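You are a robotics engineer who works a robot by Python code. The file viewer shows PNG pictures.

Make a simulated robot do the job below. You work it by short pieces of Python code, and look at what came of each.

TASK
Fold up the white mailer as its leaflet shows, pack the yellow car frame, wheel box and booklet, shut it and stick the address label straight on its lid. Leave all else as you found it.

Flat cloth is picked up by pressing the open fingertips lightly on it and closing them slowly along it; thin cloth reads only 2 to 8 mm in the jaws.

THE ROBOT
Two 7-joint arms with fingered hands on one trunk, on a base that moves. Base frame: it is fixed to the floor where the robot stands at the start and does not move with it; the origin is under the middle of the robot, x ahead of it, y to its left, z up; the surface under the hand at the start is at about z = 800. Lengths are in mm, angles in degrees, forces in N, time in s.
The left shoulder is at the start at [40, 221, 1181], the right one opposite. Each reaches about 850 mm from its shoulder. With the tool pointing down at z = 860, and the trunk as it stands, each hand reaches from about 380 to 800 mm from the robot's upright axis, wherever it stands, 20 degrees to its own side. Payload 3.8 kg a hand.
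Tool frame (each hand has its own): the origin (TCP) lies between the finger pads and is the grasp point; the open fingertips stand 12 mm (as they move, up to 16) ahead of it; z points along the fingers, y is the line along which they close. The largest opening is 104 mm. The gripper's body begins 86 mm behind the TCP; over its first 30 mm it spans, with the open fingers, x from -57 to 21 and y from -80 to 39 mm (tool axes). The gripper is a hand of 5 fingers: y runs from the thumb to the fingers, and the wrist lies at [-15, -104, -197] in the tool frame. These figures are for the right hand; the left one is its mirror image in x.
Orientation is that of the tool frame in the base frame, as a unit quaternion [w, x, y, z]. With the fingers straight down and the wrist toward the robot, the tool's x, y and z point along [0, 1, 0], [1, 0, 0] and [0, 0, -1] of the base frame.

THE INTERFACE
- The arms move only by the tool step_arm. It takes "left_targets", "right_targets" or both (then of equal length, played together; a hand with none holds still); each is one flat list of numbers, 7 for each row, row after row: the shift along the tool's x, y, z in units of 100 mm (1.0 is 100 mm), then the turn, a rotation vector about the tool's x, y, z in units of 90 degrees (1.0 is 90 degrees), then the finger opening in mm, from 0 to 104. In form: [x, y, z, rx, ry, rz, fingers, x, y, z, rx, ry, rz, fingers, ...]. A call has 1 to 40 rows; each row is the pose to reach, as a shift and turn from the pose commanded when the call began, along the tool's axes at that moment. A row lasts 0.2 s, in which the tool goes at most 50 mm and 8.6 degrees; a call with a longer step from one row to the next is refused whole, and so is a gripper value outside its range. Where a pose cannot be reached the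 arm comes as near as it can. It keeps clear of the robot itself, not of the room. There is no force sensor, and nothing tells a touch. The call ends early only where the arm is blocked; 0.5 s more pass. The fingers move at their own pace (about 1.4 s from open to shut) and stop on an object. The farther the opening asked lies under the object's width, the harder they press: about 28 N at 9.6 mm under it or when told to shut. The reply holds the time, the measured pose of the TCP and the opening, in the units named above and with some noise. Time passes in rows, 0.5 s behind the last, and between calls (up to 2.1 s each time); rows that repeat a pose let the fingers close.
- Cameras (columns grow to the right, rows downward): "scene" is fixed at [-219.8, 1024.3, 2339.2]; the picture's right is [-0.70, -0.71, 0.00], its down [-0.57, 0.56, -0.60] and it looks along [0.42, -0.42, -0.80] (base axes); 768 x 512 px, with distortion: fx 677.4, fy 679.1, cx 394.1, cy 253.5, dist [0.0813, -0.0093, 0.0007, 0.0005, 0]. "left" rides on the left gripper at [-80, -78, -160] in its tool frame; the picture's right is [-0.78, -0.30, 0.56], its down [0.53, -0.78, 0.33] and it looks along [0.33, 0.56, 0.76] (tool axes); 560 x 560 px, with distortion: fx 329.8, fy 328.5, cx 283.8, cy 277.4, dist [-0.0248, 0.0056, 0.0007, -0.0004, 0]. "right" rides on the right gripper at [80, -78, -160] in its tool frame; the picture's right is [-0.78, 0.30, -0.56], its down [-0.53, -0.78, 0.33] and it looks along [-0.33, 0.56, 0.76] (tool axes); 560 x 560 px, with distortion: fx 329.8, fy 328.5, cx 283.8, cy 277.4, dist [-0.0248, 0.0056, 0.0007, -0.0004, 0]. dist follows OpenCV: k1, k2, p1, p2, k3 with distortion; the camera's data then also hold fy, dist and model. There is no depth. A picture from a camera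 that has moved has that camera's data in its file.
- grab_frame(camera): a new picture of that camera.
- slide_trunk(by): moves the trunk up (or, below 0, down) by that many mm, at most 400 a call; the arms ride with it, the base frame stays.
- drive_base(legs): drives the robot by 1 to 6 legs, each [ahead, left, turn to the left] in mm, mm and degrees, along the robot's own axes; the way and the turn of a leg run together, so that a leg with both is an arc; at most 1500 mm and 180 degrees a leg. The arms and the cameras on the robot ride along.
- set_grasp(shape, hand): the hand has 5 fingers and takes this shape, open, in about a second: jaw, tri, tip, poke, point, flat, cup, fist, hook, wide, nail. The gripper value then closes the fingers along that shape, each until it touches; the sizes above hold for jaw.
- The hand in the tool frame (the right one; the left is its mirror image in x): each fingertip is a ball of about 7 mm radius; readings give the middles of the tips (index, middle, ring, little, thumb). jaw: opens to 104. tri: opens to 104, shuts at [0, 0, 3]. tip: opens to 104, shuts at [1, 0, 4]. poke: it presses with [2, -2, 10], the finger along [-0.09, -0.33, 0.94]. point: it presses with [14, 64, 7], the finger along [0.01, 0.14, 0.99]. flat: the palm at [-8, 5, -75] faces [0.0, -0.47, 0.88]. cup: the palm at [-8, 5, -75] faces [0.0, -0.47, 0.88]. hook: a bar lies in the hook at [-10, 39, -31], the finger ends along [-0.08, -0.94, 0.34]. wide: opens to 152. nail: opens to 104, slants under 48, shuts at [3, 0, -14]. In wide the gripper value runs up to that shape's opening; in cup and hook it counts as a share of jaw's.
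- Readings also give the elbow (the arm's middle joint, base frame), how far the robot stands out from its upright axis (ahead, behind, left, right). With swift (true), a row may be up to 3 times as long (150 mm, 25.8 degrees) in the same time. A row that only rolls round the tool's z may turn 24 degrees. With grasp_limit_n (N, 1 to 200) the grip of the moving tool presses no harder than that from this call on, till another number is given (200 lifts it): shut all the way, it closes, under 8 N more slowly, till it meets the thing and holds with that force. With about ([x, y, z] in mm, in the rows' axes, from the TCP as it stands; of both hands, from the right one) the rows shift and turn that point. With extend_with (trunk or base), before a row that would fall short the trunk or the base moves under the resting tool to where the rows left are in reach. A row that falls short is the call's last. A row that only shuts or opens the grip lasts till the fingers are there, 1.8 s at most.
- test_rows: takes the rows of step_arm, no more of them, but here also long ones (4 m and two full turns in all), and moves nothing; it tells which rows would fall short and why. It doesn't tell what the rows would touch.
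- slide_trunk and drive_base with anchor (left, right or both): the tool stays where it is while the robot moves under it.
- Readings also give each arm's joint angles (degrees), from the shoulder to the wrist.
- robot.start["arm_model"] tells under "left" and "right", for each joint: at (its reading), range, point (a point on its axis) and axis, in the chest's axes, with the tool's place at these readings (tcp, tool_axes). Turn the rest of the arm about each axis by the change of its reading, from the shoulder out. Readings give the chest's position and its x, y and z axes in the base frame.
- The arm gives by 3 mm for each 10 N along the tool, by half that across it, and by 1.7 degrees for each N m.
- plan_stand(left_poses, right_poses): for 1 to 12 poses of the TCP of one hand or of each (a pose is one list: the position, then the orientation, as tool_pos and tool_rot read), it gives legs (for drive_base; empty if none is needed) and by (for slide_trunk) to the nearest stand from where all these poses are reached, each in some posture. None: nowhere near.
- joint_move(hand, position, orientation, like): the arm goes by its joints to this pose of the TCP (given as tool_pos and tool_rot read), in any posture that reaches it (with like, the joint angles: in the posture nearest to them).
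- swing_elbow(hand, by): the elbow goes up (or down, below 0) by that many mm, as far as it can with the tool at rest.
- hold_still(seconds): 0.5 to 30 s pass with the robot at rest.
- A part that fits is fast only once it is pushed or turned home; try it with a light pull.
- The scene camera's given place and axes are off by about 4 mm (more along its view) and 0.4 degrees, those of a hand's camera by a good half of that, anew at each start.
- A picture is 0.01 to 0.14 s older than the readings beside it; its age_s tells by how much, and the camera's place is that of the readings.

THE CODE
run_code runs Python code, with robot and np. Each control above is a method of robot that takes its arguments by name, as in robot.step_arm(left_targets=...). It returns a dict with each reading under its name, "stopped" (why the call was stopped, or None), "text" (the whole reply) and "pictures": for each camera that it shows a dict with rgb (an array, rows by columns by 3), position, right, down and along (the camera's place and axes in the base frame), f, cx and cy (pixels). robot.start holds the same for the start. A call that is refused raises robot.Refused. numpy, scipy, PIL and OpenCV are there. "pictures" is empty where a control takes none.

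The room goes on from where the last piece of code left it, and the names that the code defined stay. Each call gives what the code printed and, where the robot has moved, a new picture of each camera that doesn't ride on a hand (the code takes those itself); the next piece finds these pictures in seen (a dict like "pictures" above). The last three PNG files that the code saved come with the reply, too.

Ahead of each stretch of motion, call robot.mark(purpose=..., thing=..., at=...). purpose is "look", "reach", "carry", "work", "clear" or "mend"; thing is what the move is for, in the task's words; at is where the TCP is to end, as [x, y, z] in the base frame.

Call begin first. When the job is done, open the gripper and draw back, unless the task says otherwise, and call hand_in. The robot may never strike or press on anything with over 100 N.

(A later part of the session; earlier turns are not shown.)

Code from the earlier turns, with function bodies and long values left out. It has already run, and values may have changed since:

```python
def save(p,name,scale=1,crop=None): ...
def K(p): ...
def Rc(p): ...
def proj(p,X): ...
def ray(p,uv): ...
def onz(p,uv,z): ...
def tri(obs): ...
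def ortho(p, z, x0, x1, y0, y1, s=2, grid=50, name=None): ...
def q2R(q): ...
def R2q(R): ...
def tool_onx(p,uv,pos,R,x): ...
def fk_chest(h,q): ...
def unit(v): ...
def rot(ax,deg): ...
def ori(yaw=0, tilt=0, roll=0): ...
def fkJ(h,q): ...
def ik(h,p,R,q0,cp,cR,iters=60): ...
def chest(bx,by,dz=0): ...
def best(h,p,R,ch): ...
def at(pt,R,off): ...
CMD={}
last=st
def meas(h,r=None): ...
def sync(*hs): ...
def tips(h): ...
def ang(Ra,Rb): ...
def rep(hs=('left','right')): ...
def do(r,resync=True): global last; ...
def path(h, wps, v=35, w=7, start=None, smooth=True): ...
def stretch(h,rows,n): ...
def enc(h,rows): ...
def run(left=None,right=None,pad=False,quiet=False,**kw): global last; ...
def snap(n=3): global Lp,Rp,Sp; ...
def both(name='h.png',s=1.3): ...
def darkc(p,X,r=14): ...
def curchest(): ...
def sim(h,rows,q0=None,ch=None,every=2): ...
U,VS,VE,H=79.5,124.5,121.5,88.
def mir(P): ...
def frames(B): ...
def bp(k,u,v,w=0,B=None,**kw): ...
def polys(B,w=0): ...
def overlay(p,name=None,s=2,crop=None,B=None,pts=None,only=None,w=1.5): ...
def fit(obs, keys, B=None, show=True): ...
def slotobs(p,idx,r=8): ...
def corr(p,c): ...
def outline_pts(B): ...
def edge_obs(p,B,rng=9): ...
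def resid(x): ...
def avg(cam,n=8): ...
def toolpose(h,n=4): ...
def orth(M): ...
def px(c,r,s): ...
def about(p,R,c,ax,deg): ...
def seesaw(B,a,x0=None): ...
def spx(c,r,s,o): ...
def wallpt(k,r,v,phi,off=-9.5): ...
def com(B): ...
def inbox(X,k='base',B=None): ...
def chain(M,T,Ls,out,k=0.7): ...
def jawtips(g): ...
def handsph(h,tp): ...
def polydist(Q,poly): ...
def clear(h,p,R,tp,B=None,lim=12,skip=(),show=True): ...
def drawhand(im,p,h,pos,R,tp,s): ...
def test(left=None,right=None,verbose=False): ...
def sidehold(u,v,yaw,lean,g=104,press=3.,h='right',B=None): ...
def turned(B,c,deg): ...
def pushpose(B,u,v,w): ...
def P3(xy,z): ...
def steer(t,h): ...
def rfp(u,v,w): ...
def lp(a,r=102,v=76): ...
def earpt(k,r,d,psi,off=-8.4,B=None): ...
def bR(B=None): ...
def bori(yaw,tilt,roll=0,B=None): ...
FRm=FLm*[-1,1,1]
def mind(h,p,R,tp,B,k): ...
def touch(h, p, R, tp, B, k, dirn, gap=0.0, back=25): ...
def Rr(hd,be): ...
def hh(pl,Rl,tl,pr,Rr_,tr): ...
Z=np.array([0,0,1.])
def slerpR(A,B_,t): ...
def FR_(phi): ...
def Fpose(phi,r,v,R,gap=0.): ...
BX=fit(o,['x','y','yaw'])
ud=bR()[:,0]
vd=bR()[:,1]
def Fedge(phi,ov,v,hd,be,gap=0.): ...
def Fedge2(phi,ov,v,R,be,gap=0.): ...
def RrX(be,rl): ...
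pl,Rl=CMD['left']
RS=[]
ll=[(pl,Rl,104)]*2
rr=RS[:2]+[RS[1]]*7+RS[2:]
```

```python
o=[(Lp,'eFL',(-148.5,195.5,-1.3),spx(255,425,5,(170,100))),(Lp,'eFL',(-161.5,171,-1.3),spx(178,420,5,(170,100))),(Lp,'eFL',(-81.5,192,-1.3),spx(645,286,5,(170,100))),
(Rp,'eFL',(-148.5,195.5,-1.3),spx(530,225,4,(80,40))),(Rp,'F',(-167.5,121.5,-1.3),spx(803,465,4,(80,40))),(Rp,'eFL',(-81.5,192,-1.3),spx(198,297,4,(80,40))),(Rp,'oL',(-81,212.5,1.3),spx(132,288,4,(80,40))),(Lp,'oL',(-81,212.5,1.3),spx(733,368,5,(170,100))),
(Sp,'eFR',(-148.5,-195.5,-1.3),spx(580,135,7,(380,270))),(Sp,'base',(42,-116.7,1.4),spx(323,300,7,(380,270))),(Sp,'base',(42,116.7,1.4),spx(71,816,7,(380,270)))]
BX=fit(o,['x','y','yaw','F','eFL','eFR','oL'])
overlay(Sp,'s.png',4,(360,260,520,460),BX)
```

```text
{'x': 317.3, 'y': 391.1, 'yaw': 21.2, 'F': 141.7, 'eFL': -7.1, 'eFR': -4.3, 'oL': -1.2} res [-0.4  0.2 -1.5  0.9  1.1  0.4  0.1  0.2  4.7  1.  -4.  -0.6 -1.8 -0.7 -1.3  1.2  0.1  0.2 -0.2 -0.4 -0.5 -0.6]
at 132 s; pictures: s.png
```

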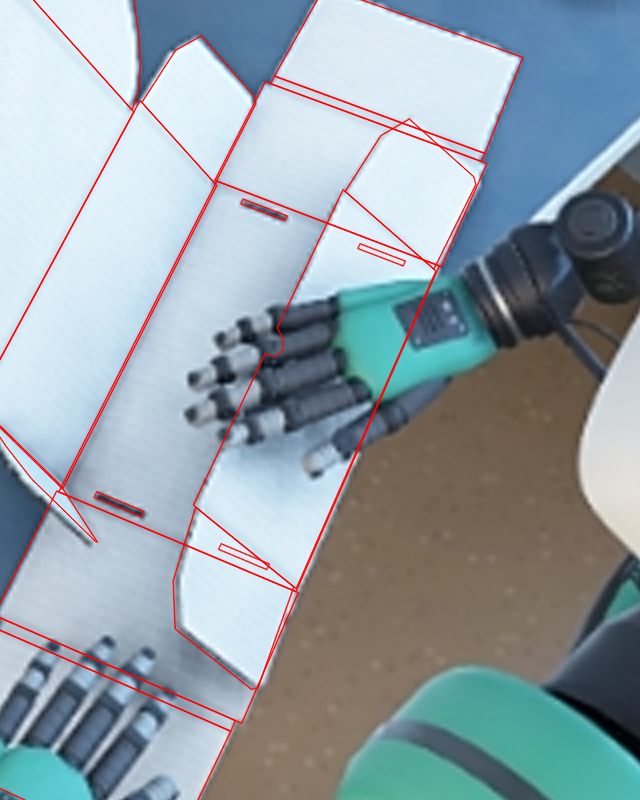

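```python
ud=bR()[:,0];vd=bR()[:,1];BX['eFL']=BX['eFR']=BX['oL']=0
rr=[]
for phi,ov,be,rl in ((143,22,2,3),(132,23,2,3),(120,24,2,3),(106,26,1,2),(94,26,0,2)):
    p,R,nm,x=Fedge2(phi,ov,47,RrX(be,rl),be-6);rr.append((p-Z*1.5,R,104));print(phi,nm,x.round())
p,R=rr[-1][:2]
rr+=[(p+Z*12-ud*6,RrX(-3,1),104),(p+Z*32-ud*10,RrX(-8,0),104),(p+Z*42-ud*12,RrX(-11,0),104)]
for F in (90,75,60): print(clear('right',*rr[-1][:2],FRm,{**BX,'F':F},show=False,lim=50))
if test(right=rr):
    robot.mark(purpose='clear',thing='front wall of the white mailer',at=list(map(float,rr[-1][0])))
    run(right=rr)
    BX['F']=60
    snap();overlay(Sp,'s.png',3,(260,200,540,512),BX);overlay(Lp,'l.png',2,None,BX);overlay(Rp,'r.png',2,None,BX)
```

```text
143 middle2 [-7. 55. 62.]
132 middle2 [-22.  51.  75.]
120 middle2 [-36.  51.  86.]
106 index3 [-60.  76.  92.]
94 index3 [-78.  76.  95.]
{'F': ('index3', 28), 'eFL': ('index3', 49)}
{'F': ('index3', 38)}
{'F': ('thumb3', 50)}
right 8 rows: every row is in reach
t 137.3 stopped None base [-110.2, 433.6, 0.1] chest [-111.4, 433.9, 1183.6]
  left [202.1 685.4 801.5] dev [-0.3  0.9  1.4] 0.2deg open 0.0 q [-45.  70.  17. 120. 118. -42. -97.] elb [-128.  932. 1100.]
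  right [185.1 358.8 866.3] dev [-0.8 -1.9 -1.4] 0.2deg open 96.0 q [ -18.   36.   -5.  139. -110.   62.  144.] elb [-138.   44.  951.]
at 137 s; pictures: scene, s.png, l.png, r.png
```

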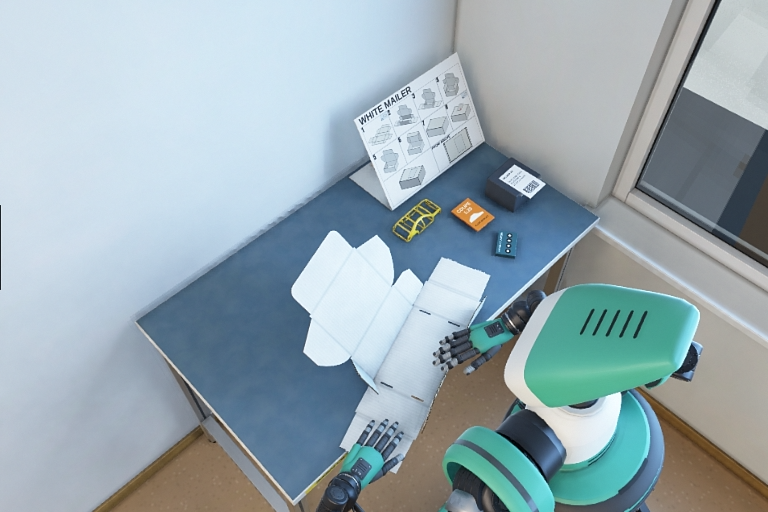

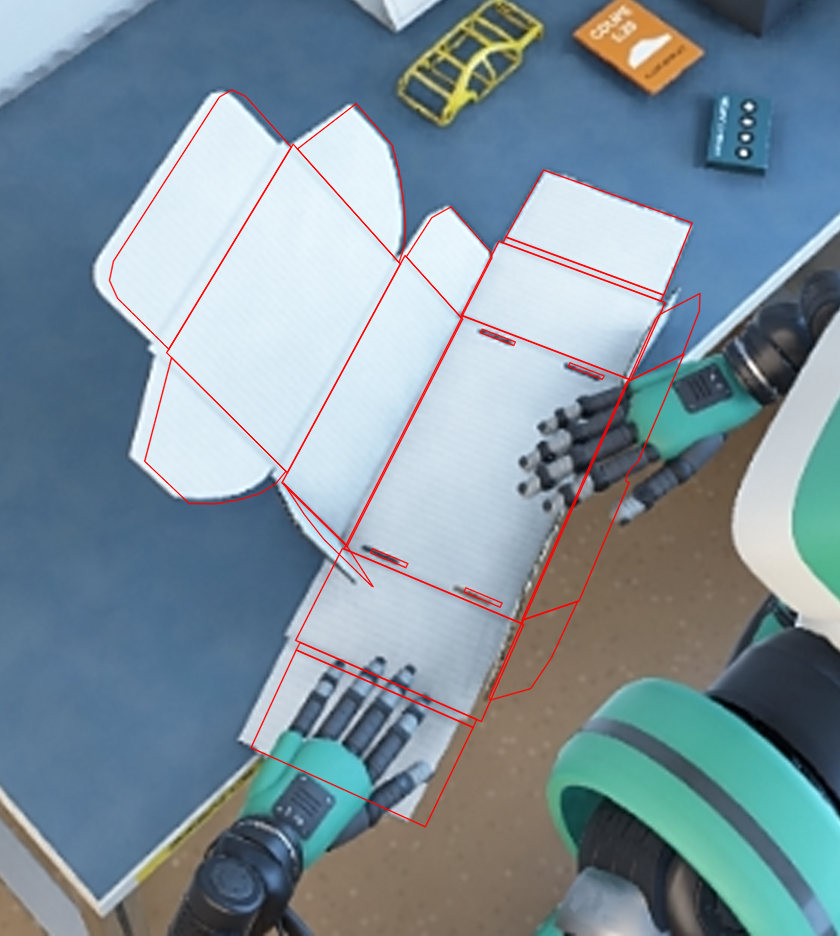

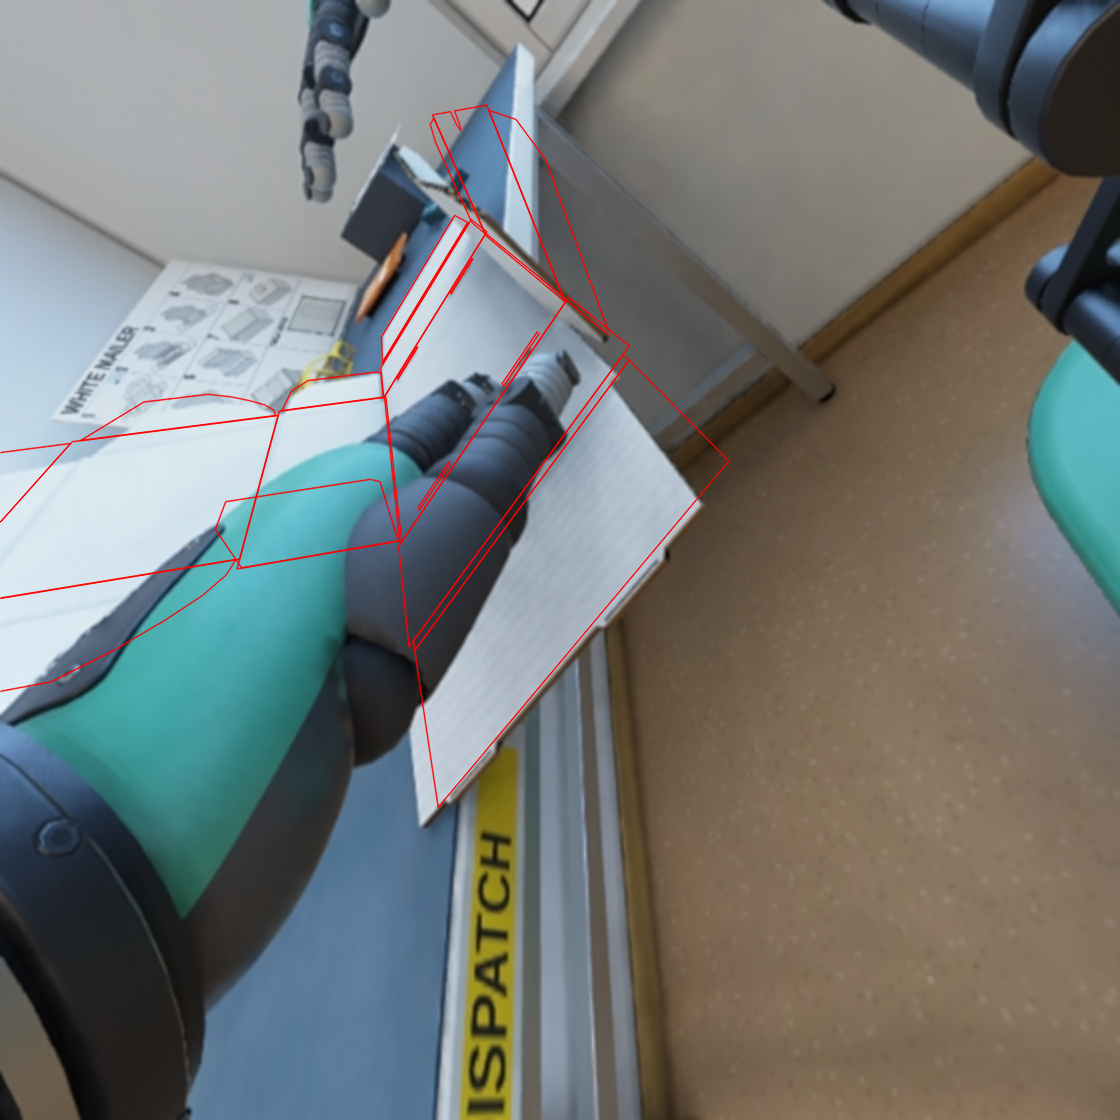

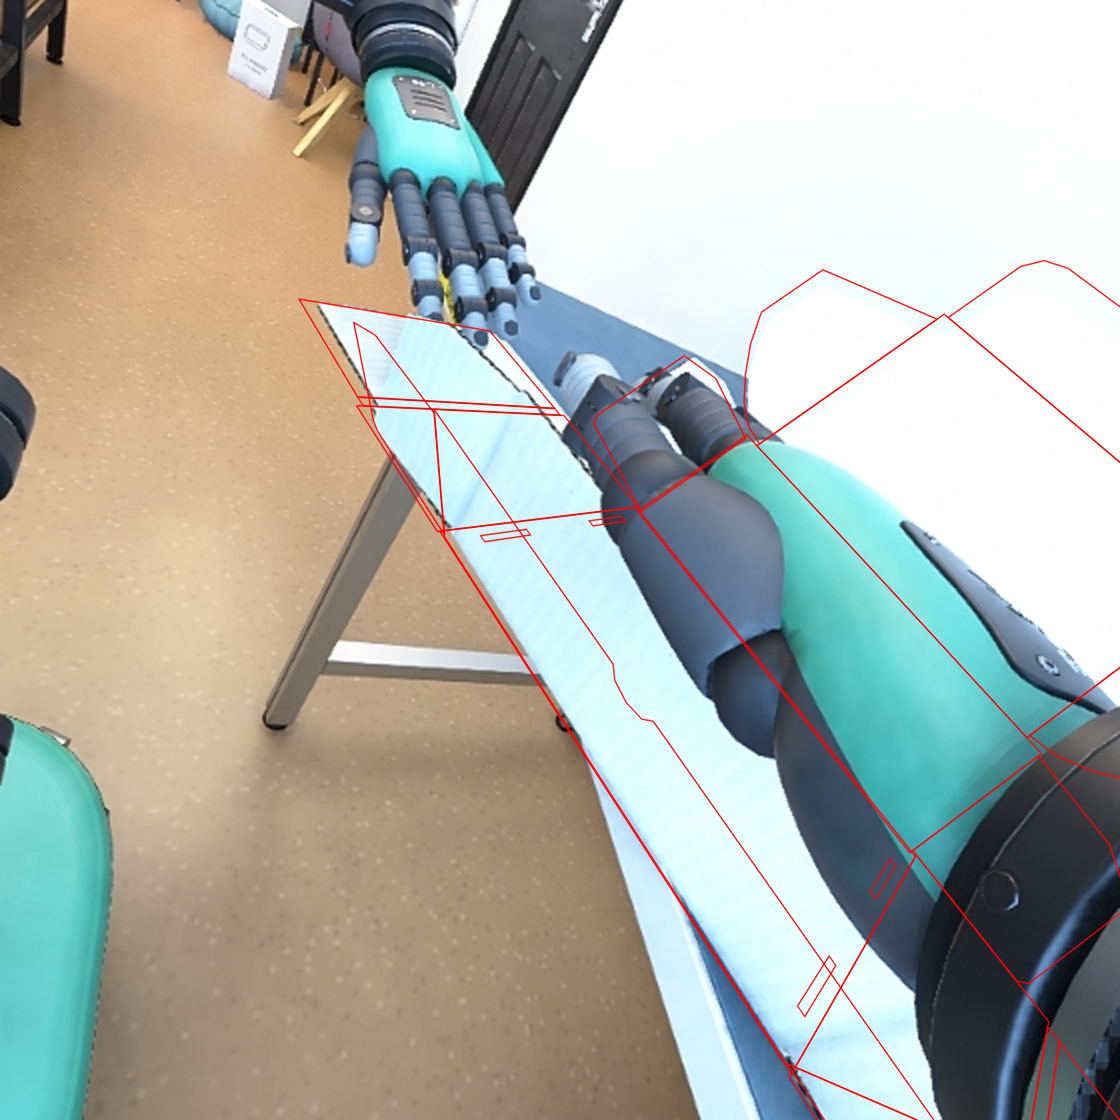

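```python
o=[(Lp,'iL',(-74,305,1.4),px(703,503,2)),(Lp,'iL',(74,305,1.4),px(421,826,2)),(Lp,'eFL',(-81.5,192,0),px(606,338,2)),
(Rp,'eFL',(-148.5,195.5,-1.3),px(408,317,2)),(Rp,'iL',(-74,305,1.4),px(320,304,2)),(Rp,'F',(-167.5,121.5,0),px(524,393,2)),(Rp,'F',(-80.5,-121.5,-1),px(793,1068,2)),
(Sp,'eFR',(-148.5,-195.5,0),spx(680,289,3,(260,200))),(Sp,'base',(42,-116.7,1.4),spx(497,337,3,(260,200))),(Sp,'base',(42,116.7,1.4),spx(382,554,3,(260,200))),(Sp,'base',(-42,-116.7,1.4),spx(586,372,3,(260,200))),
(Sp,'dL',(289.5,190.5,1.4),spx(129,454,3,(260,200))),(Sp,'dR',(289.5,-190.5,1.4),spx(354,103,3,(260,200))),(Sp,'lid',(322.5,111.5,1.4),spx(149,349,3,(260,200)))]
BX['F']=80
BX=fit(o,['x','y','yaw','F','B','eFL'])
overlay(Sp,'s.png',4,(280,210,530,490),BX);overlay(Lp,'l.png',4,(150,50,400,300),BX);overlay(Rp,'r.png',3,(120,100,450,560),BX)
```

```text
{'x': 322.6, 'y': 391.3, 'yaw': 19.7, 'F': 81.9, 'B': 46.7, 'eFL': -6.2} res [-2.5 -2.9 -1.7 -2.6  0.8  1.1 -0.4 -0.1 -0.5 -0.9 -0.5 -0.5 -4.4 -2.8 -1.8 -3.3 -0.1 -1.1 -0.2 -0.9 -0.7 -0.9 -0.3 -1.7 -1.4 -1.2  0.8 -2.2]
at 137 s; pictures: s.png, l.png, r.png
```

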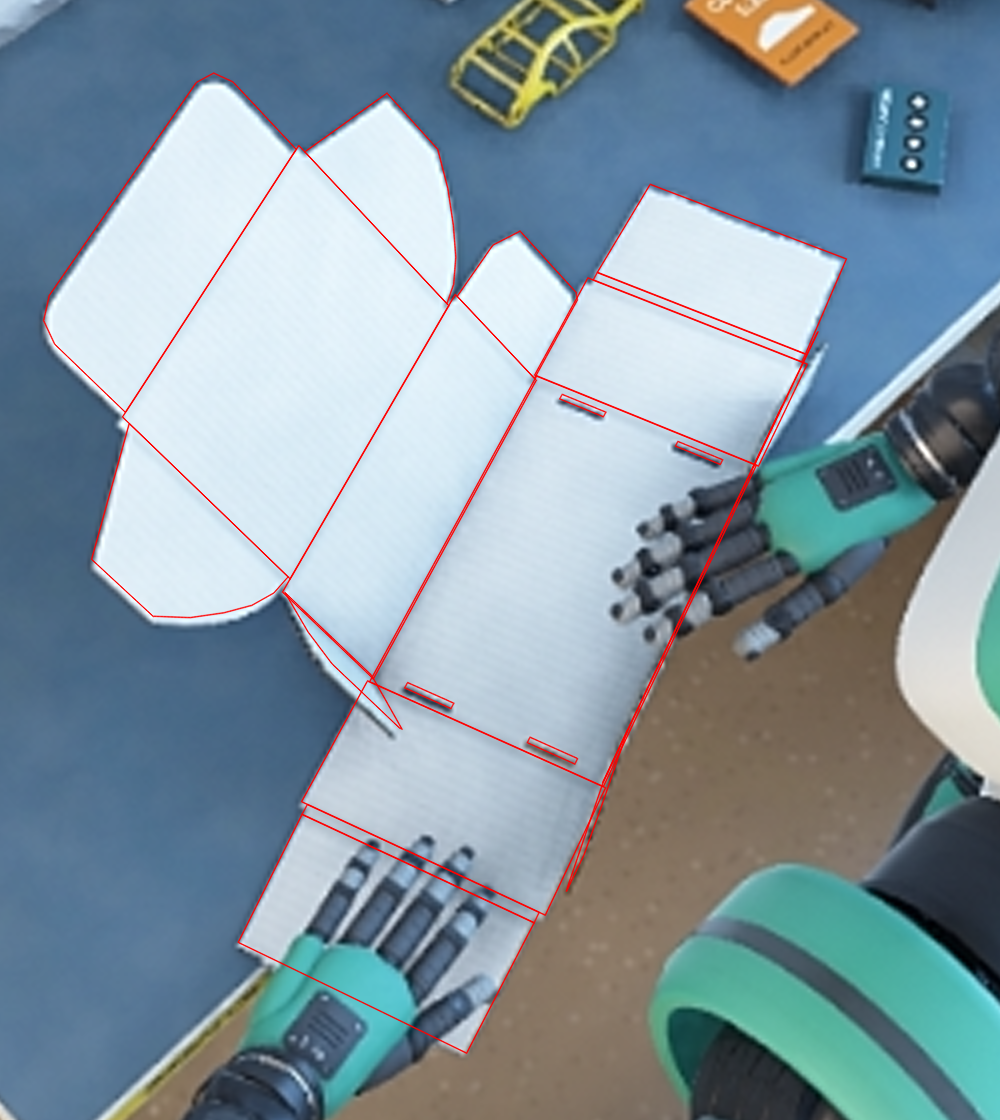

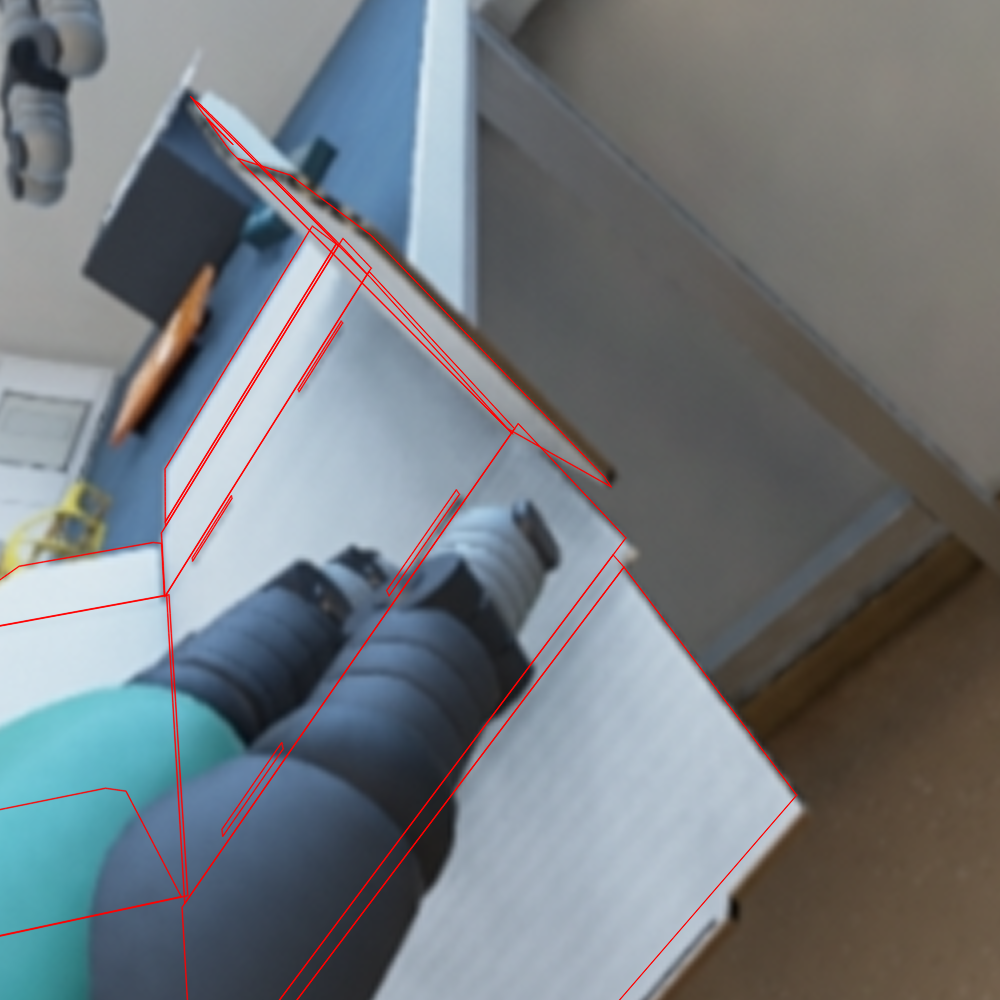

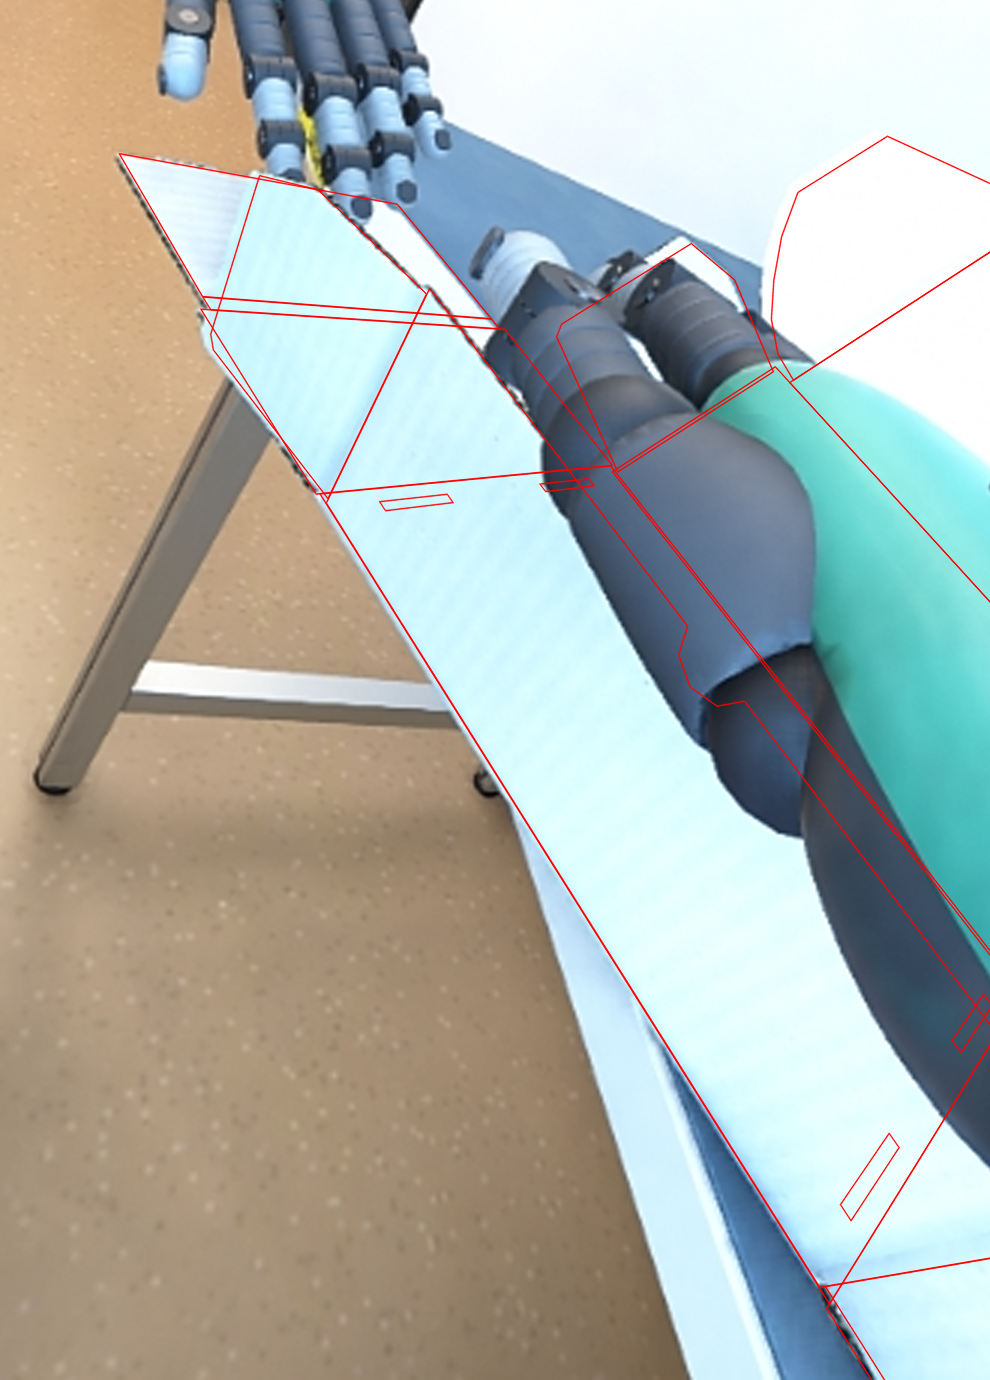

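```python
BX['y']+=1.5;BX['eFR']=-5;BX['eBL']=52
def pinchF(phi,r,v,B=None,dt=0):
    B={**(B or BX),'F':phi};R=bR(B)@ori(0,90-phi+dt)
    return bp('F',-(U+r),v,0,B=B),R
for back in (100,130):
    cp,cR=curchest();ch=(cp-[back,0,0],cR)
    p,R=meas('right');p=p-[back,0,0]
    pp,RR=pinchF(80,66,-22);p2,R2=pinchF(60,66,-22);p3,R3=pinchF(90,66,-22)
    rows=path('right',[(pp+Z*50,RR),(pp,RR),(p2,R2),(p3,R3)],start=(p,R))
    print(back);sim('right',rows,ch=ch,every=3)
    print(ik('right',pp+Z*50,RR,[20,35,-20,120,-35,-90,0],*ch)[:3])
```

```text
100
   0 p [108. 356. 873.] e0 m5 [ -14.   33.   -5.  139. -118.   63.  152.] elb [-229.   55.  939.] wr [  54.  200. 1024.]
   3 p [176. 349. 895.] e0 m6 [  -5.    9.   -6.  138. -148.   80.  162.] elb [-196.  172.  890.] wr [  79.  234. 1060.]
   5 p [221. 344. 909.] e10 m0 [   4.    4.  -11.  135. -164.   84.  172.] elb [-153.  197.  887.] wr [ 104.  264. 1082.]
   6 p [244. 341. 916.] e66 m0 [   8.    2.  -13.  132. -164.   86.  172.] elb [-132.  210.  889.] wr [ 117.  279. 1093.]
   7 p [244. 341. 884.] e68 m0 [   4.    3.  -13.  130. -164.   80.  172.] elb [-152.  207.  887.] wr [ 118.  279. 1062.]
   8 p [241. 340. 865.] e65 m0 [  -1.    3.  -13.  130. -164.   72.  172.] elb [-179.  205.  886.] wr [ 106.  275. 1035.]
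   9 p [234. 338. 862.] e59 m0 [ -10.   -5.   -9.  132. -164.   62.  164.] elb [-222.  242.  892.] wr [  83.  267. 1015.]
   10 p [228. 335. 860.] e15 m0 [ -17.  -13.   -5.  133. -164.   52.  150.] elb [-256.  280.  907.] wr [ 62. 260. 990.]
   11 p [227. 335. 859.] e12 m0 [ -17.  -13.   -5.  133. -164.   52.  149.] elb [-257.  282.  908.] wr [ 61. 260. 989.]
   12 p [234. 338. 861.] e58 m0 [ -10.   -6.   -8.  132. -164.   61.  163.] elb [-224.  248.  893.] wr [  82.  267. 1013.]
   13 p [241. 340. 863.] e65 m0 [  -2.    3.  -13.  130. -164.   71.  172.] elb [-181.  205.  886.] wr [ 106.  275. 1033.]
   14 p [248. 343. 865.] e69 m0 [   6.    3.  -14.  126. -164.   81.  172.] elb [-144.  206.  887.] wr [ 131.  284. 1051.]
   15 p [255. 345. 867.] e70 m0 [  13.    3.  -15.  121. -164.   89.  172.] elb [-108.  208.  893.] wr [ 159.  294. 1066.]
(array([ 28.6,  42.1, -37.1, 131.3,  24.1, -75.6,  36.3]), np.float64(8.526512829121202e-14), np.float64(12.73070276546801))
130
   0 p [ 82. 356. 873.] e0 m6 [ -13.   33.   -6.  138. -118.   63.  152.] elb [-254.   55.  938.] wr [  28.  200. 1024.]
   3 p [163. 349. 895.] e0 m9 [  -1.    9.   -7.  135. -148.   80.  162.] elb [-208.  170.  889.] wr [  66.  234. 1060.]
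   5 p [217. 344. 909.] e4 m0 [   8.    4.  -11.  129. -164.   84.  172.] elb [-160.  199.  889.] wr [ 100.  264. 1082.]
   6 p [243. 341. 916.] e57 m0 [  13.    2.  -13.  126. -164.   85.  172.] elb [-136.  211.  893.] wr [ 117.  279. 1093.]
   7 p [244. 341. 884.] e59 m0 [  10.    2.  -13.  124. -164.   79.  172.] elb [-154.  208.  890.] wr [ 118.  280. 1061.]
   8 p [241. 340. 865.] e56 m0 [   5.    3.  -12.  124. -164.   72.  172.] elb [-179.  206.  887.] wr [ 107.  276. 1035.]
   9 p [234. 338. 862.] e53 m0 [  -3.   -2.   -9.  127. -164.   62.  167.] elb [-218.  229.  887.] wr [  83.  267. 1014.]
   10 p [228. 335. 860.] e18 m0 [ -10.  -11.   -4.  128. -164.   53.  153.] elb [-254.  272.  897.] wr [ 62. 260. 990.]
   11 p [227. 335. 859.] e16 m0 [ -11.  -12.   -4.  128. -164.   53.  152.] elb [-255.  274.  898.] wr [ 61. 260. 989.]
   12 p [234. 338. 861.] e52 m0 [  -3.   -3.   -8.  127. -164.   62.  166.] elb [-220.  234.  887.] wr [  83.  267. 1012.]
   13 p [241. 340. 863.] e56 m0 [   4.    3.  -12.  124. -164.   71.  172.] elb [-181.  206.  887.] wr [ 106.  275. 1032.]
   14 p [248. 343. 865.] e60 m0 [  11.    3.  -14.  120. -164.   80.  172.] elb [-146.  207.  891.] wr [ 132.  285. 1050.]
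   15 p [255. 345. 867.] e62 m0 [  18.    2.  -15.  114. -164.   88.  172.] elb [-112.  210.  900.] wr [ 159.  295. 1065.]
(array([ 33.1,  40.4, -38.4, 125.1,  26.2, -73.8,  34.4]), np.float64(9.099386826154683e-14), np.float64(18.857109460729177))
at 137 s; pictures: none, as the robot has not moved
```

```python
def jsim(h,q0,q1,ch,tp,B=None,n=10):
    for t in np.linspace(0,1,n+1):
        q=np.array(q0)*(1-t)+np.array(q1)*t;pp,RR,A,P=fkJ(h,q);p=ch[1]@pp+ch[0];R=ch[1]@RR
        print('  %.1f'%t,p.round(),R[:,2].round(2),clear(h,p,R,tp,B,lim=40,show=False))
back=115;cp,cR=curchest();ch=(cp-[back,0,0],cR)
pp,RR=pinchF(80,66,-22);pa=pp-RR[:,2]*75
q1=ik('right',pa,RR,[20,35,-20,120,-35,-90,0],*ch)[0];print(q1)
jsim('right',last['right_joint angles'],q1,ch,jawtips(104))
pl,Rl=meas('left')
for b in (0,30,60,90,115): print(clear('left',pl-[b,0,0],Rl,FRm,lim=30,show=False),clear('right',meas('right')[0]-[b,0,0],meas('right')[1],FRm,lim=30,show=False))
```

```text
[ 33.6  44.4 -37.6 132.2  28.6 -77.5  37.9]
  0.0 [ 70. 360. 867.] [ 0.   0.4 -0.9] {}
  0.1 [101. 402. 935.] [ 0.2  0.6 -0.8] {}
  0.2 [ 132.  422. 1005.] [ 0.3  0.8 -0.6] {}
  0.3 [ 165.  422. 1065.] [ 0.5  0.8 -0.4] {}
  0.4 [ 201.  408. 1104.] [ 0.6  0.8 -0.2] {}
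  0.5 [ 239.  389. 1118.] [ 0.7  0.7 -0.2] {}
  0.6 [ 271.  372. 1107.] [ 0.8  0.6 -0.3] {}
  0.7 [ 291.  360. 1075.] [ 0.7  0.5 -0.5] {}
  0.8 [ 293.  354. 1029.] [ 0.6  0.4 -0.7] {}
  0.9 [272. 348. 981.] [ 0.4  0.2 -0.9] {}
  1.0 [232. 337. 940.] [ 0.2  0.1 -1. ] {}
{} {'F': ('index3', 27)}
{} {'F': ('ring3', 22)}
{} {'F': ('ring3', 27)}
{} {}
{} {}
at 137 s; pictures: none, as the robot has not moved
```

```python
def q4(R): return [float(x) for x in R2q(R)]
def fl(p): return [float(x) for x in p]
robot.mark(purpose='reach',thing='front wall of the white mailer',at=fl(pa))
do(robot.drive_base(legs=[[-115,0,0]]))
do(robot.set_grasp(shape='jaw',hand='right'))
do(robot.joint_move(hand='right',position=fl(pa),orientation=q4(RR),like=fl(q1)))
rep()
snap();overlay(Sp,'s.png',3,(260,200,540,512),BX);overlay(Lp,'l.png',2,None,BX);overlay(Rp,'r.png',2,None,BX)
```

```text
t 143.2 stopped None base [-228.5, 434.5, 0.4] chest [-228.8, 433.3, 1186.2]
  left [ 84.4 685.8 801.6] dev [0. 0. 0.] 0.0deg open 0.0 q [-44.  70.  17. 120. 118. -42. -98.] elb [-246.  932. 1100.]
  right [234.  336.4 939.6] dev [0. 0. 0.] 0.0deg open 101.2 q [ 34.  45. -39. 132.  29. -77.  39.] elb [ -60.   21. 1001.]
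at 143 s; pictures: scene, s.png, l.png, r.png
```

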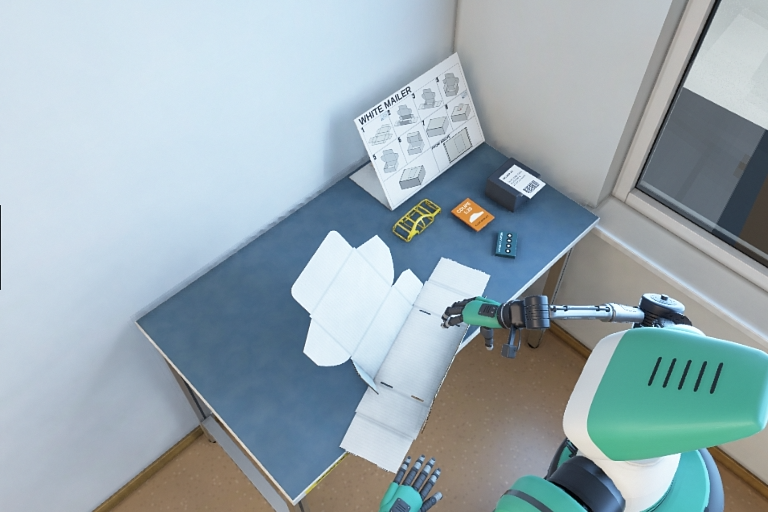

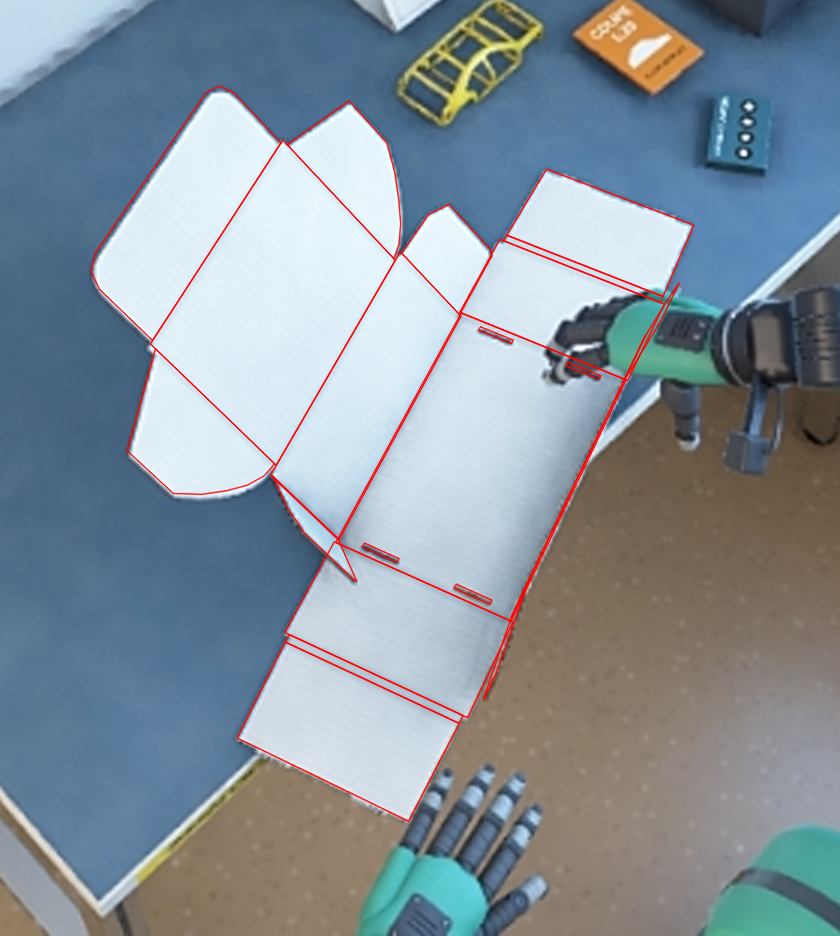

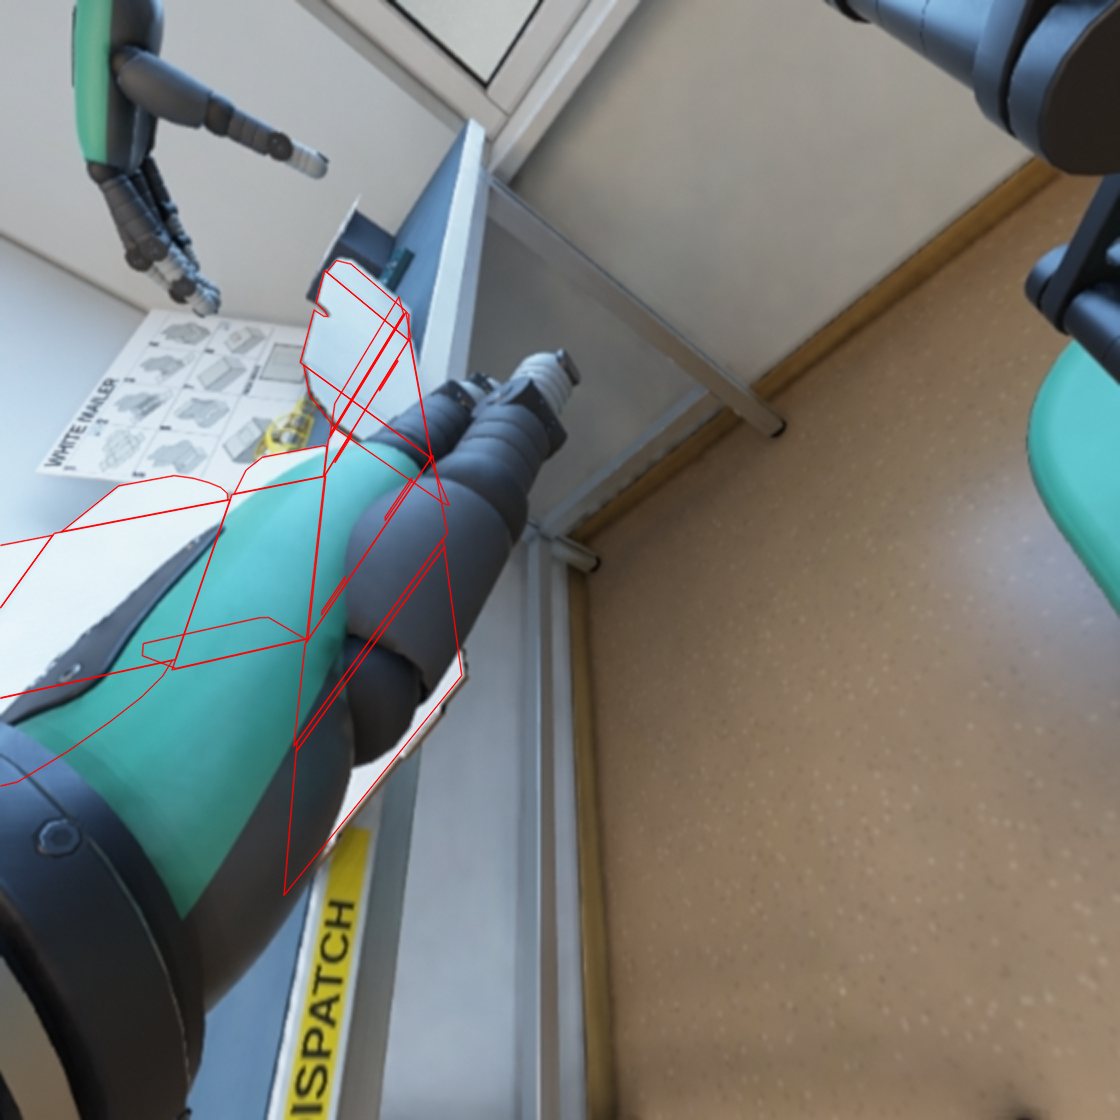

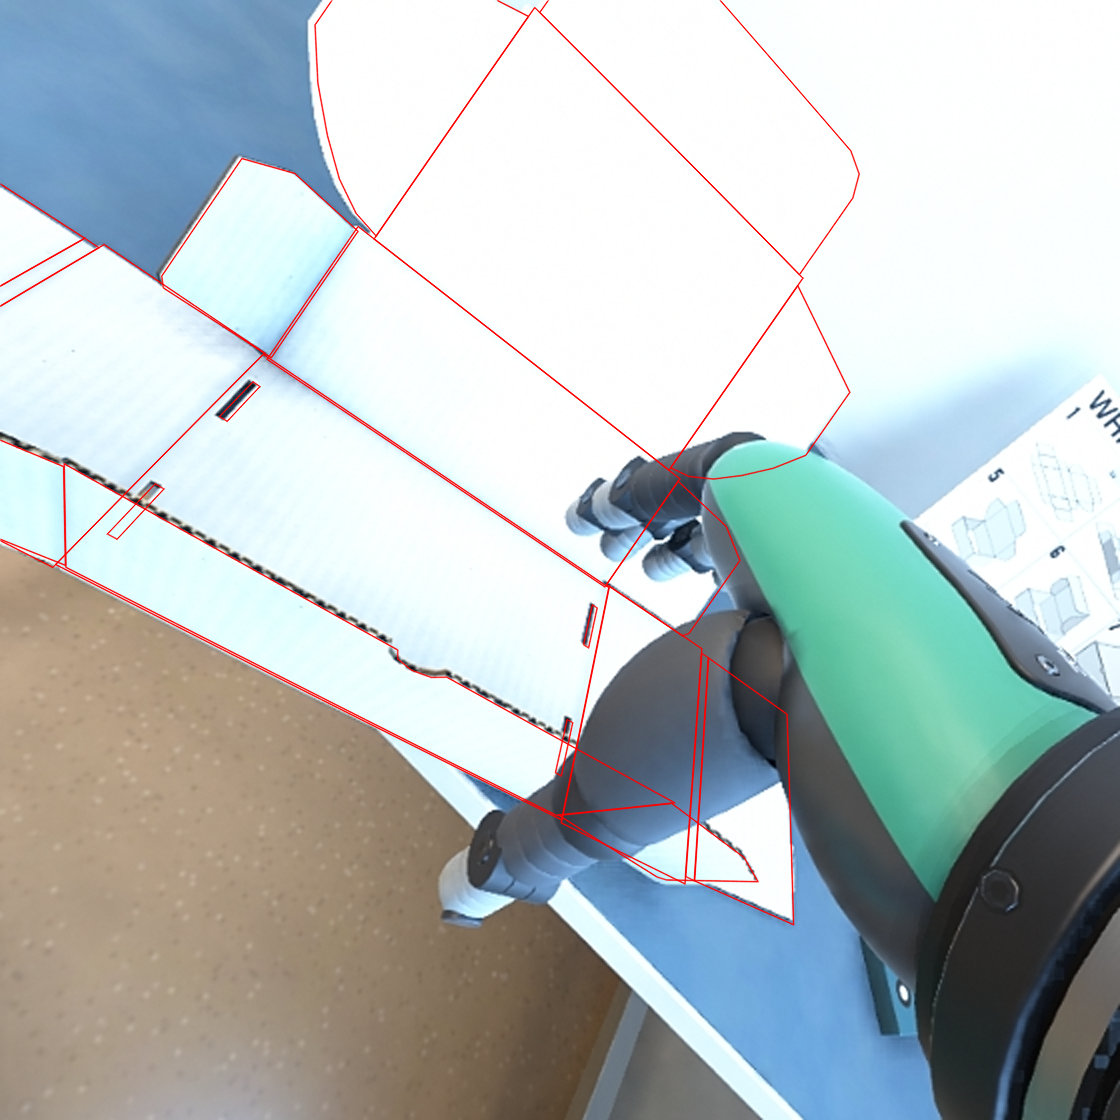

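```python
BX['F']=82;ud=bR()[:,0];vd=bR()[:,1]
print(last['right_fingertips'])
PF=pinchF(82,63,4)
rr=path('right',[(PF[0]-PF[1][:,2]*32,PF[1],50),(PF[0],PF[1],36,16)],v=28)
def earpose(h,k,psi,r,d,R,tp,ref,gap=0.,B=None):
    B={**(B or BX),k:psi};n=frames(B)[k][0][:,2]
    tpl=np.array(tp,float)*([-1,1,1] if h=='left' else 1)
    p=at(earpt(k,r,d,psi,-8.4,B),R,tpl[ref]);p,nm,x=touch(h,p,R,tp,B,k,n,gap);return p,R,nm,x
EL=[]
for psi in (-6,10,28,46,64,82,100,116,128,136):
    R=bori(-62-38*(psi+6)/142,-15)
    p,R,nm,x=earpose('left','eFL',psi,48,52,R,FRm,1);EL.append((p,R,104))
    print(psi,nm,x.round(),inbox(x@bR().T+bp('base',0,0,0),'eFL',{**BX,'eFL':psi}).round(),clear('left',p,R,FRm,{**BX,'eFL':psi},show=False,skip=('eFL',)),hh(p,R,FRm,*PF,jawtips(3)))
p0=EL[0][0]-ud*14+Z*0
ll=path('left',[(p0-ud*12+vd*10+Z*8,EL[0][1]),(p0,EL[0][1])],v=30)
print(len(ll),len(rr))
for a in ll: print(clear('left',a[0],a[1],FRm,show=False))
test(ll+EL,rr)
sim('left',ll+EL,every=3)
```

```text
[[6.4, 58.7, 3.3], [-10.9, 59.8, 4.5], [-27.8, 60.7, 0.8], [-43.2, 57.2, -18.9], [-0.5, -60.1, 1.8]]
-6 ring2 [-106.  191.   67.] [-150.  193.   -9.] {} (127, 'palm', 'camera')
10 ring2 [-86. 196.  70.] [-150.  196.   -9.] {} (139, 'palm', 'camera')
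28 ring3 [-60. 189.  56.] [-132.  194.   -8.] {} (148, 'thumb2', 'camera')
46 ring3 [-40. 179.  58.] [-132.  196.   -8.] {} (144, 'middle3', 'index2')
64 middle3 [-44. 152.  54.] [-127.  174.   -8.] {} (130, 'middle3', 'index2')
82 middle3 [-36. 137.  55.] [-128.  174.   -8.] {} (117, 'middle3', 'index2')
100 middle3 [-34. 121.  55.] [-128.  173.   -8.] {} (102, 'middle3', 'index2')
116 middle3 [-36. 106.  55.] [-128.  173.   -8.] {} (88, 'middle3', 'index2')
128 index3 [-59. 110.  62.] [-138.  151.   -8.] {} (80, 'middle3', 'index2')
136 index3 [-61. 106.  62.] [-138.  152.   -8.] {} (75, 'middle3', 'index2')
8 4
{}
{}
{}
{}
{}
{}
{}
{'eFL': ('little3', 10)}
left 18 rows: left hand would fall short: row 5, 6, 7, 8 (row 5: joint 4 at its end (1 is at the shoulder); short by 9.0 mm and 3.0 degrees; another posture of the arm reaches the last pose; with extend_with the robot looks for a place from which the rows are in reach)
right 4 rows: every row is in reach
   0 p [ 78. 671. 810.] e0 m17 [-41.  63.  17. 127. 100. -45. -77.] elb [-265.  919. 1077.] wr [ 29. 804. 983.]
   3 p [ 60. 628. 834.] e0 m2 [-32.  61.   8. 142.  62. -54. -25.] elb [-254.  912. 1055.] wr [  13.  719. 1032.]
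   4 p [ 54. 613. 842.] e10 m0 [-23.  64.  -1. 144.  54. -59.  -9.] elb [-229.  917. 1055.] wr [  13.  694. 1043.]
   5 p [ 48. 599. 850.] e32 m0 [ -9.  65. -14. 144.  49. -67.   5.] elb [-200.  916. 1049.] wr [  21.  672. 1050.]
   6 p [ 42. 584. 858.] e40 m0 [  5.  62. -26. 144.  46. -77.  16.] elb [-170.  907. 1034.] wr [  27.  644. 1059.]
   7 p [ 54. 573. 853.] e4 m0 [ 15.  59. -36. 144.  45. -81.  20.] elb [-142.  896. 1022.] wr [  29.  618. 1069.]
   9 p [ 88. 596. 856.] e0 m6 [ 25.  65. -41. 138.  55. -74.  13.] elb [-125.  911. 1056.] wr [  65.  642. 1073.]
   12 p [169. 610. 863.] e0 m24 [ 44.  59. -50. 120.  70. -74. -11.] elb [ -73.  894. 1060.] wr [ 158.  660. 1081.]
   15 p [214. 581. 864.] e0 m37 [ 59.  50. -62. 107.  77. -75. -27.] elb [ -19.  864. 1068.] wr [ 215.  633. 1082.]
   17 p [224. 571. 864.] e0 m41 [ 64.  48. -68. 103.  81. -73. -32.] elb [  -3.  855. 1079.] wr [ 230.  623. 1081.]
at 143 s; pictures: scene
```

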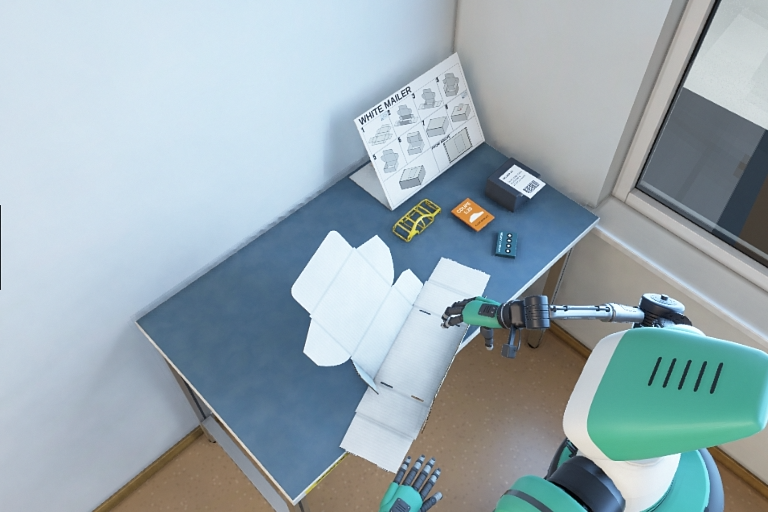

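```python
EL=[]
for psi in (-6,10,28,46,64,82,100,116,128,136):
    t=(psi+6)/142
    R=bori(-72-32*t,8-25*min(1,t*1.3))
    p,R,nm,x=earpose('left','eFL',psi,46,36+20*min(1,t*2.2),R,FRm,1);EL.append((p,R,104))
    print(psi,nm,x.round(),inbox(x@bR().T+bp('base',0,0,0),'eFL',{**BX,'eFL':psi}).round(),clear('left',p,R,FRm,{**BX,'eFL':psi},show=False,skip=('eFL',)),hh(p,R,FRm,*PF,jawtips(3)))
p0=EL[0][0]-ud*12
ll=path('left',[(p0-ud*10+vd*20+Z*4,EL[0][1]),(p0,EL[0][1])],v=28)
print(len(ll),len(rr))
for a in ll: print(clear('left',a[0],a[1],FRm,show=False))
test(ll+EL,rr)
sim('left',ll+EL,every=3)
```

```text
-6 little3 [-103.  196.   53.] [-135.  197.   -8.] {} (136, 'middle3', 'thumb2')
10 ring3 [-84. 180.  47.] [-127.  179.   -8.] {} (144, 'middle3', 'index3')
28 ring3 [-63. 184.  51.] [-128.  188.   -8.] {} (148, 'middle3', 'index3')
46 ring3 [-39. 179.  55.] [-128.  196.   -8.] {} (145, 'middle3', 'index2')
64 middle3 [-40. 154.  52.] [-125.  178.   -8.] {} (133, 'middle3', 'index2')
82 middle3 [-32. 138.  53.] [-126.  178.   -8.] {} (119, 'middle3', 'index2')
100 middle3 [-30. 120.  53.] [-126.  178.   -8.] {} (103, 'middle3', 'index2')
116 middle3 [-32. 105.  53.] [-126.  178.   -8.] {} (88, 'middle3', 'index2')
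128 index3 [-56. 107.  61.] [-136.  155.   -8.] {} (78, 'middle3', 'index2')
136 index3 [-58. 103.  60.] [-136.  155.   -8.] {} (73, 'middle3', 'index2')
6 4
{}
{}
{}
{}
{}
{'eFL': ('little3', 12)}
left 16 rows: every row is in reach
right 4 rows: every row is in reach
   0 p [ 77. 664. 803.] e0 m18 [-41.  63.  15. 126. 103. -43. -81.] elb [-267.  917. 1074.] wr [ 24. 804. 970.]
   3 p [ 53. 599. 808.] e0 m5 [-38.  56.   4. 139.  63. -40. -34.] elb [-283.  897. 1045.] wr [-12. 720. 985.]
   6 p [ 72. 565. 806.] e0 m6 [-20.  58. -14. 138.  46. -43. -10.] elb [-238.  897. 1024.] wr [  4. 677. 987.]
   9 p [154. 623. 838.] e0 m22 [ 18.  62. -29. 122.  73. -62. -26.] elb [-137.  907. 1043.] wr [ 127.  711. 1042.]
   12 p [218. 597. 866.] e0 m35 [ 53.  48. -53. 105.  75. -80. -31.] elb [ -26.  859. 1050.] wr [ 221.  644. 1084.]
   15 p [234. 570. 866.] e0 m38 [ 66.  45. -68.  99.  81. -77. -36.] elb [   9.  842. 1077.] wr [ 245.  613. 1085.]
at 143 s; pictures: scene
```

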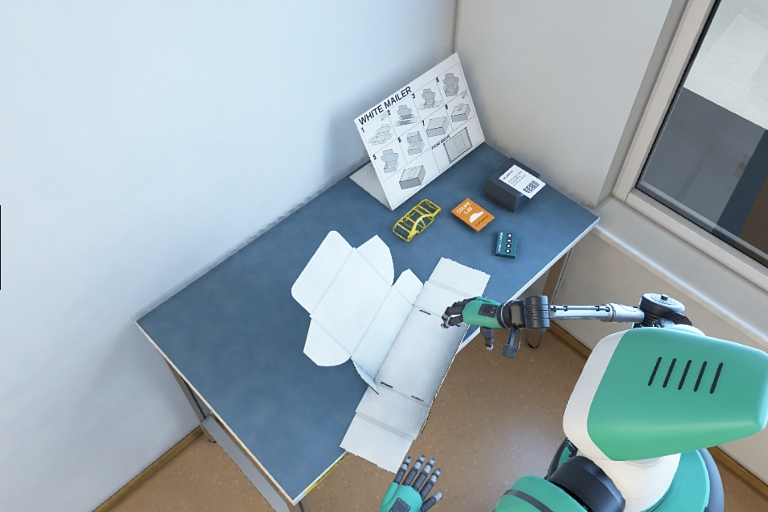

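```python
rr=path('right',[(PF[0]-PF[1][:,2]*34,PF[1],44),(PF[0]-PF[1][:,2]*4,PF[1],30,18),(PF[0],PF[1],24,5)],v=24)
print(len(rr))
robot.mark(purpose='reach',thing='front wall and left front ear of the white mailer',at=fl(PF[0]))
run(ll,rr,pad=True,quiet=True)
run(right=[(PF[0],PF[1],0)],grasp_limit_n=25)
print(np.round(inbox(tips('right')),1))
snap();overlay(Sp,'s.png',3,(260,200,540,512),BX);overlay(Lp,'l.png',1.5,None,BX);overlay(Rp,'r.png',2,None,BX)
```

```text
5
t 146.6 stopped None base [-228.5, 434.5, 0.4] chest [-228.0, 432.1, 1184.8]
  left [ 61.7 561.7 804.5] dev [ 0.6  1.  -1.3] 0.3deg open 0.0 q [-23.  60. -14. 141.  43. -41.  -7.] elb [-239.  904. 1032.]
  right [235.3 366.6 863.5] dev [-2.9 -0.1 -0.2] 0.4deg open 0.0 q [ 30.  39. -46. 124.  18. -71.  40.] elb [-66.  45. 967.]
[[-86.   12.   59.6]
 [-86.4  -6.9  59.5]
 [-88.7 -23.3  62.4]
 [-91.9 -37.6  74.8]
 [-97.6   6.   57.6]]
at 147 s; pictures: scene, s.png, l.png, r.png
```

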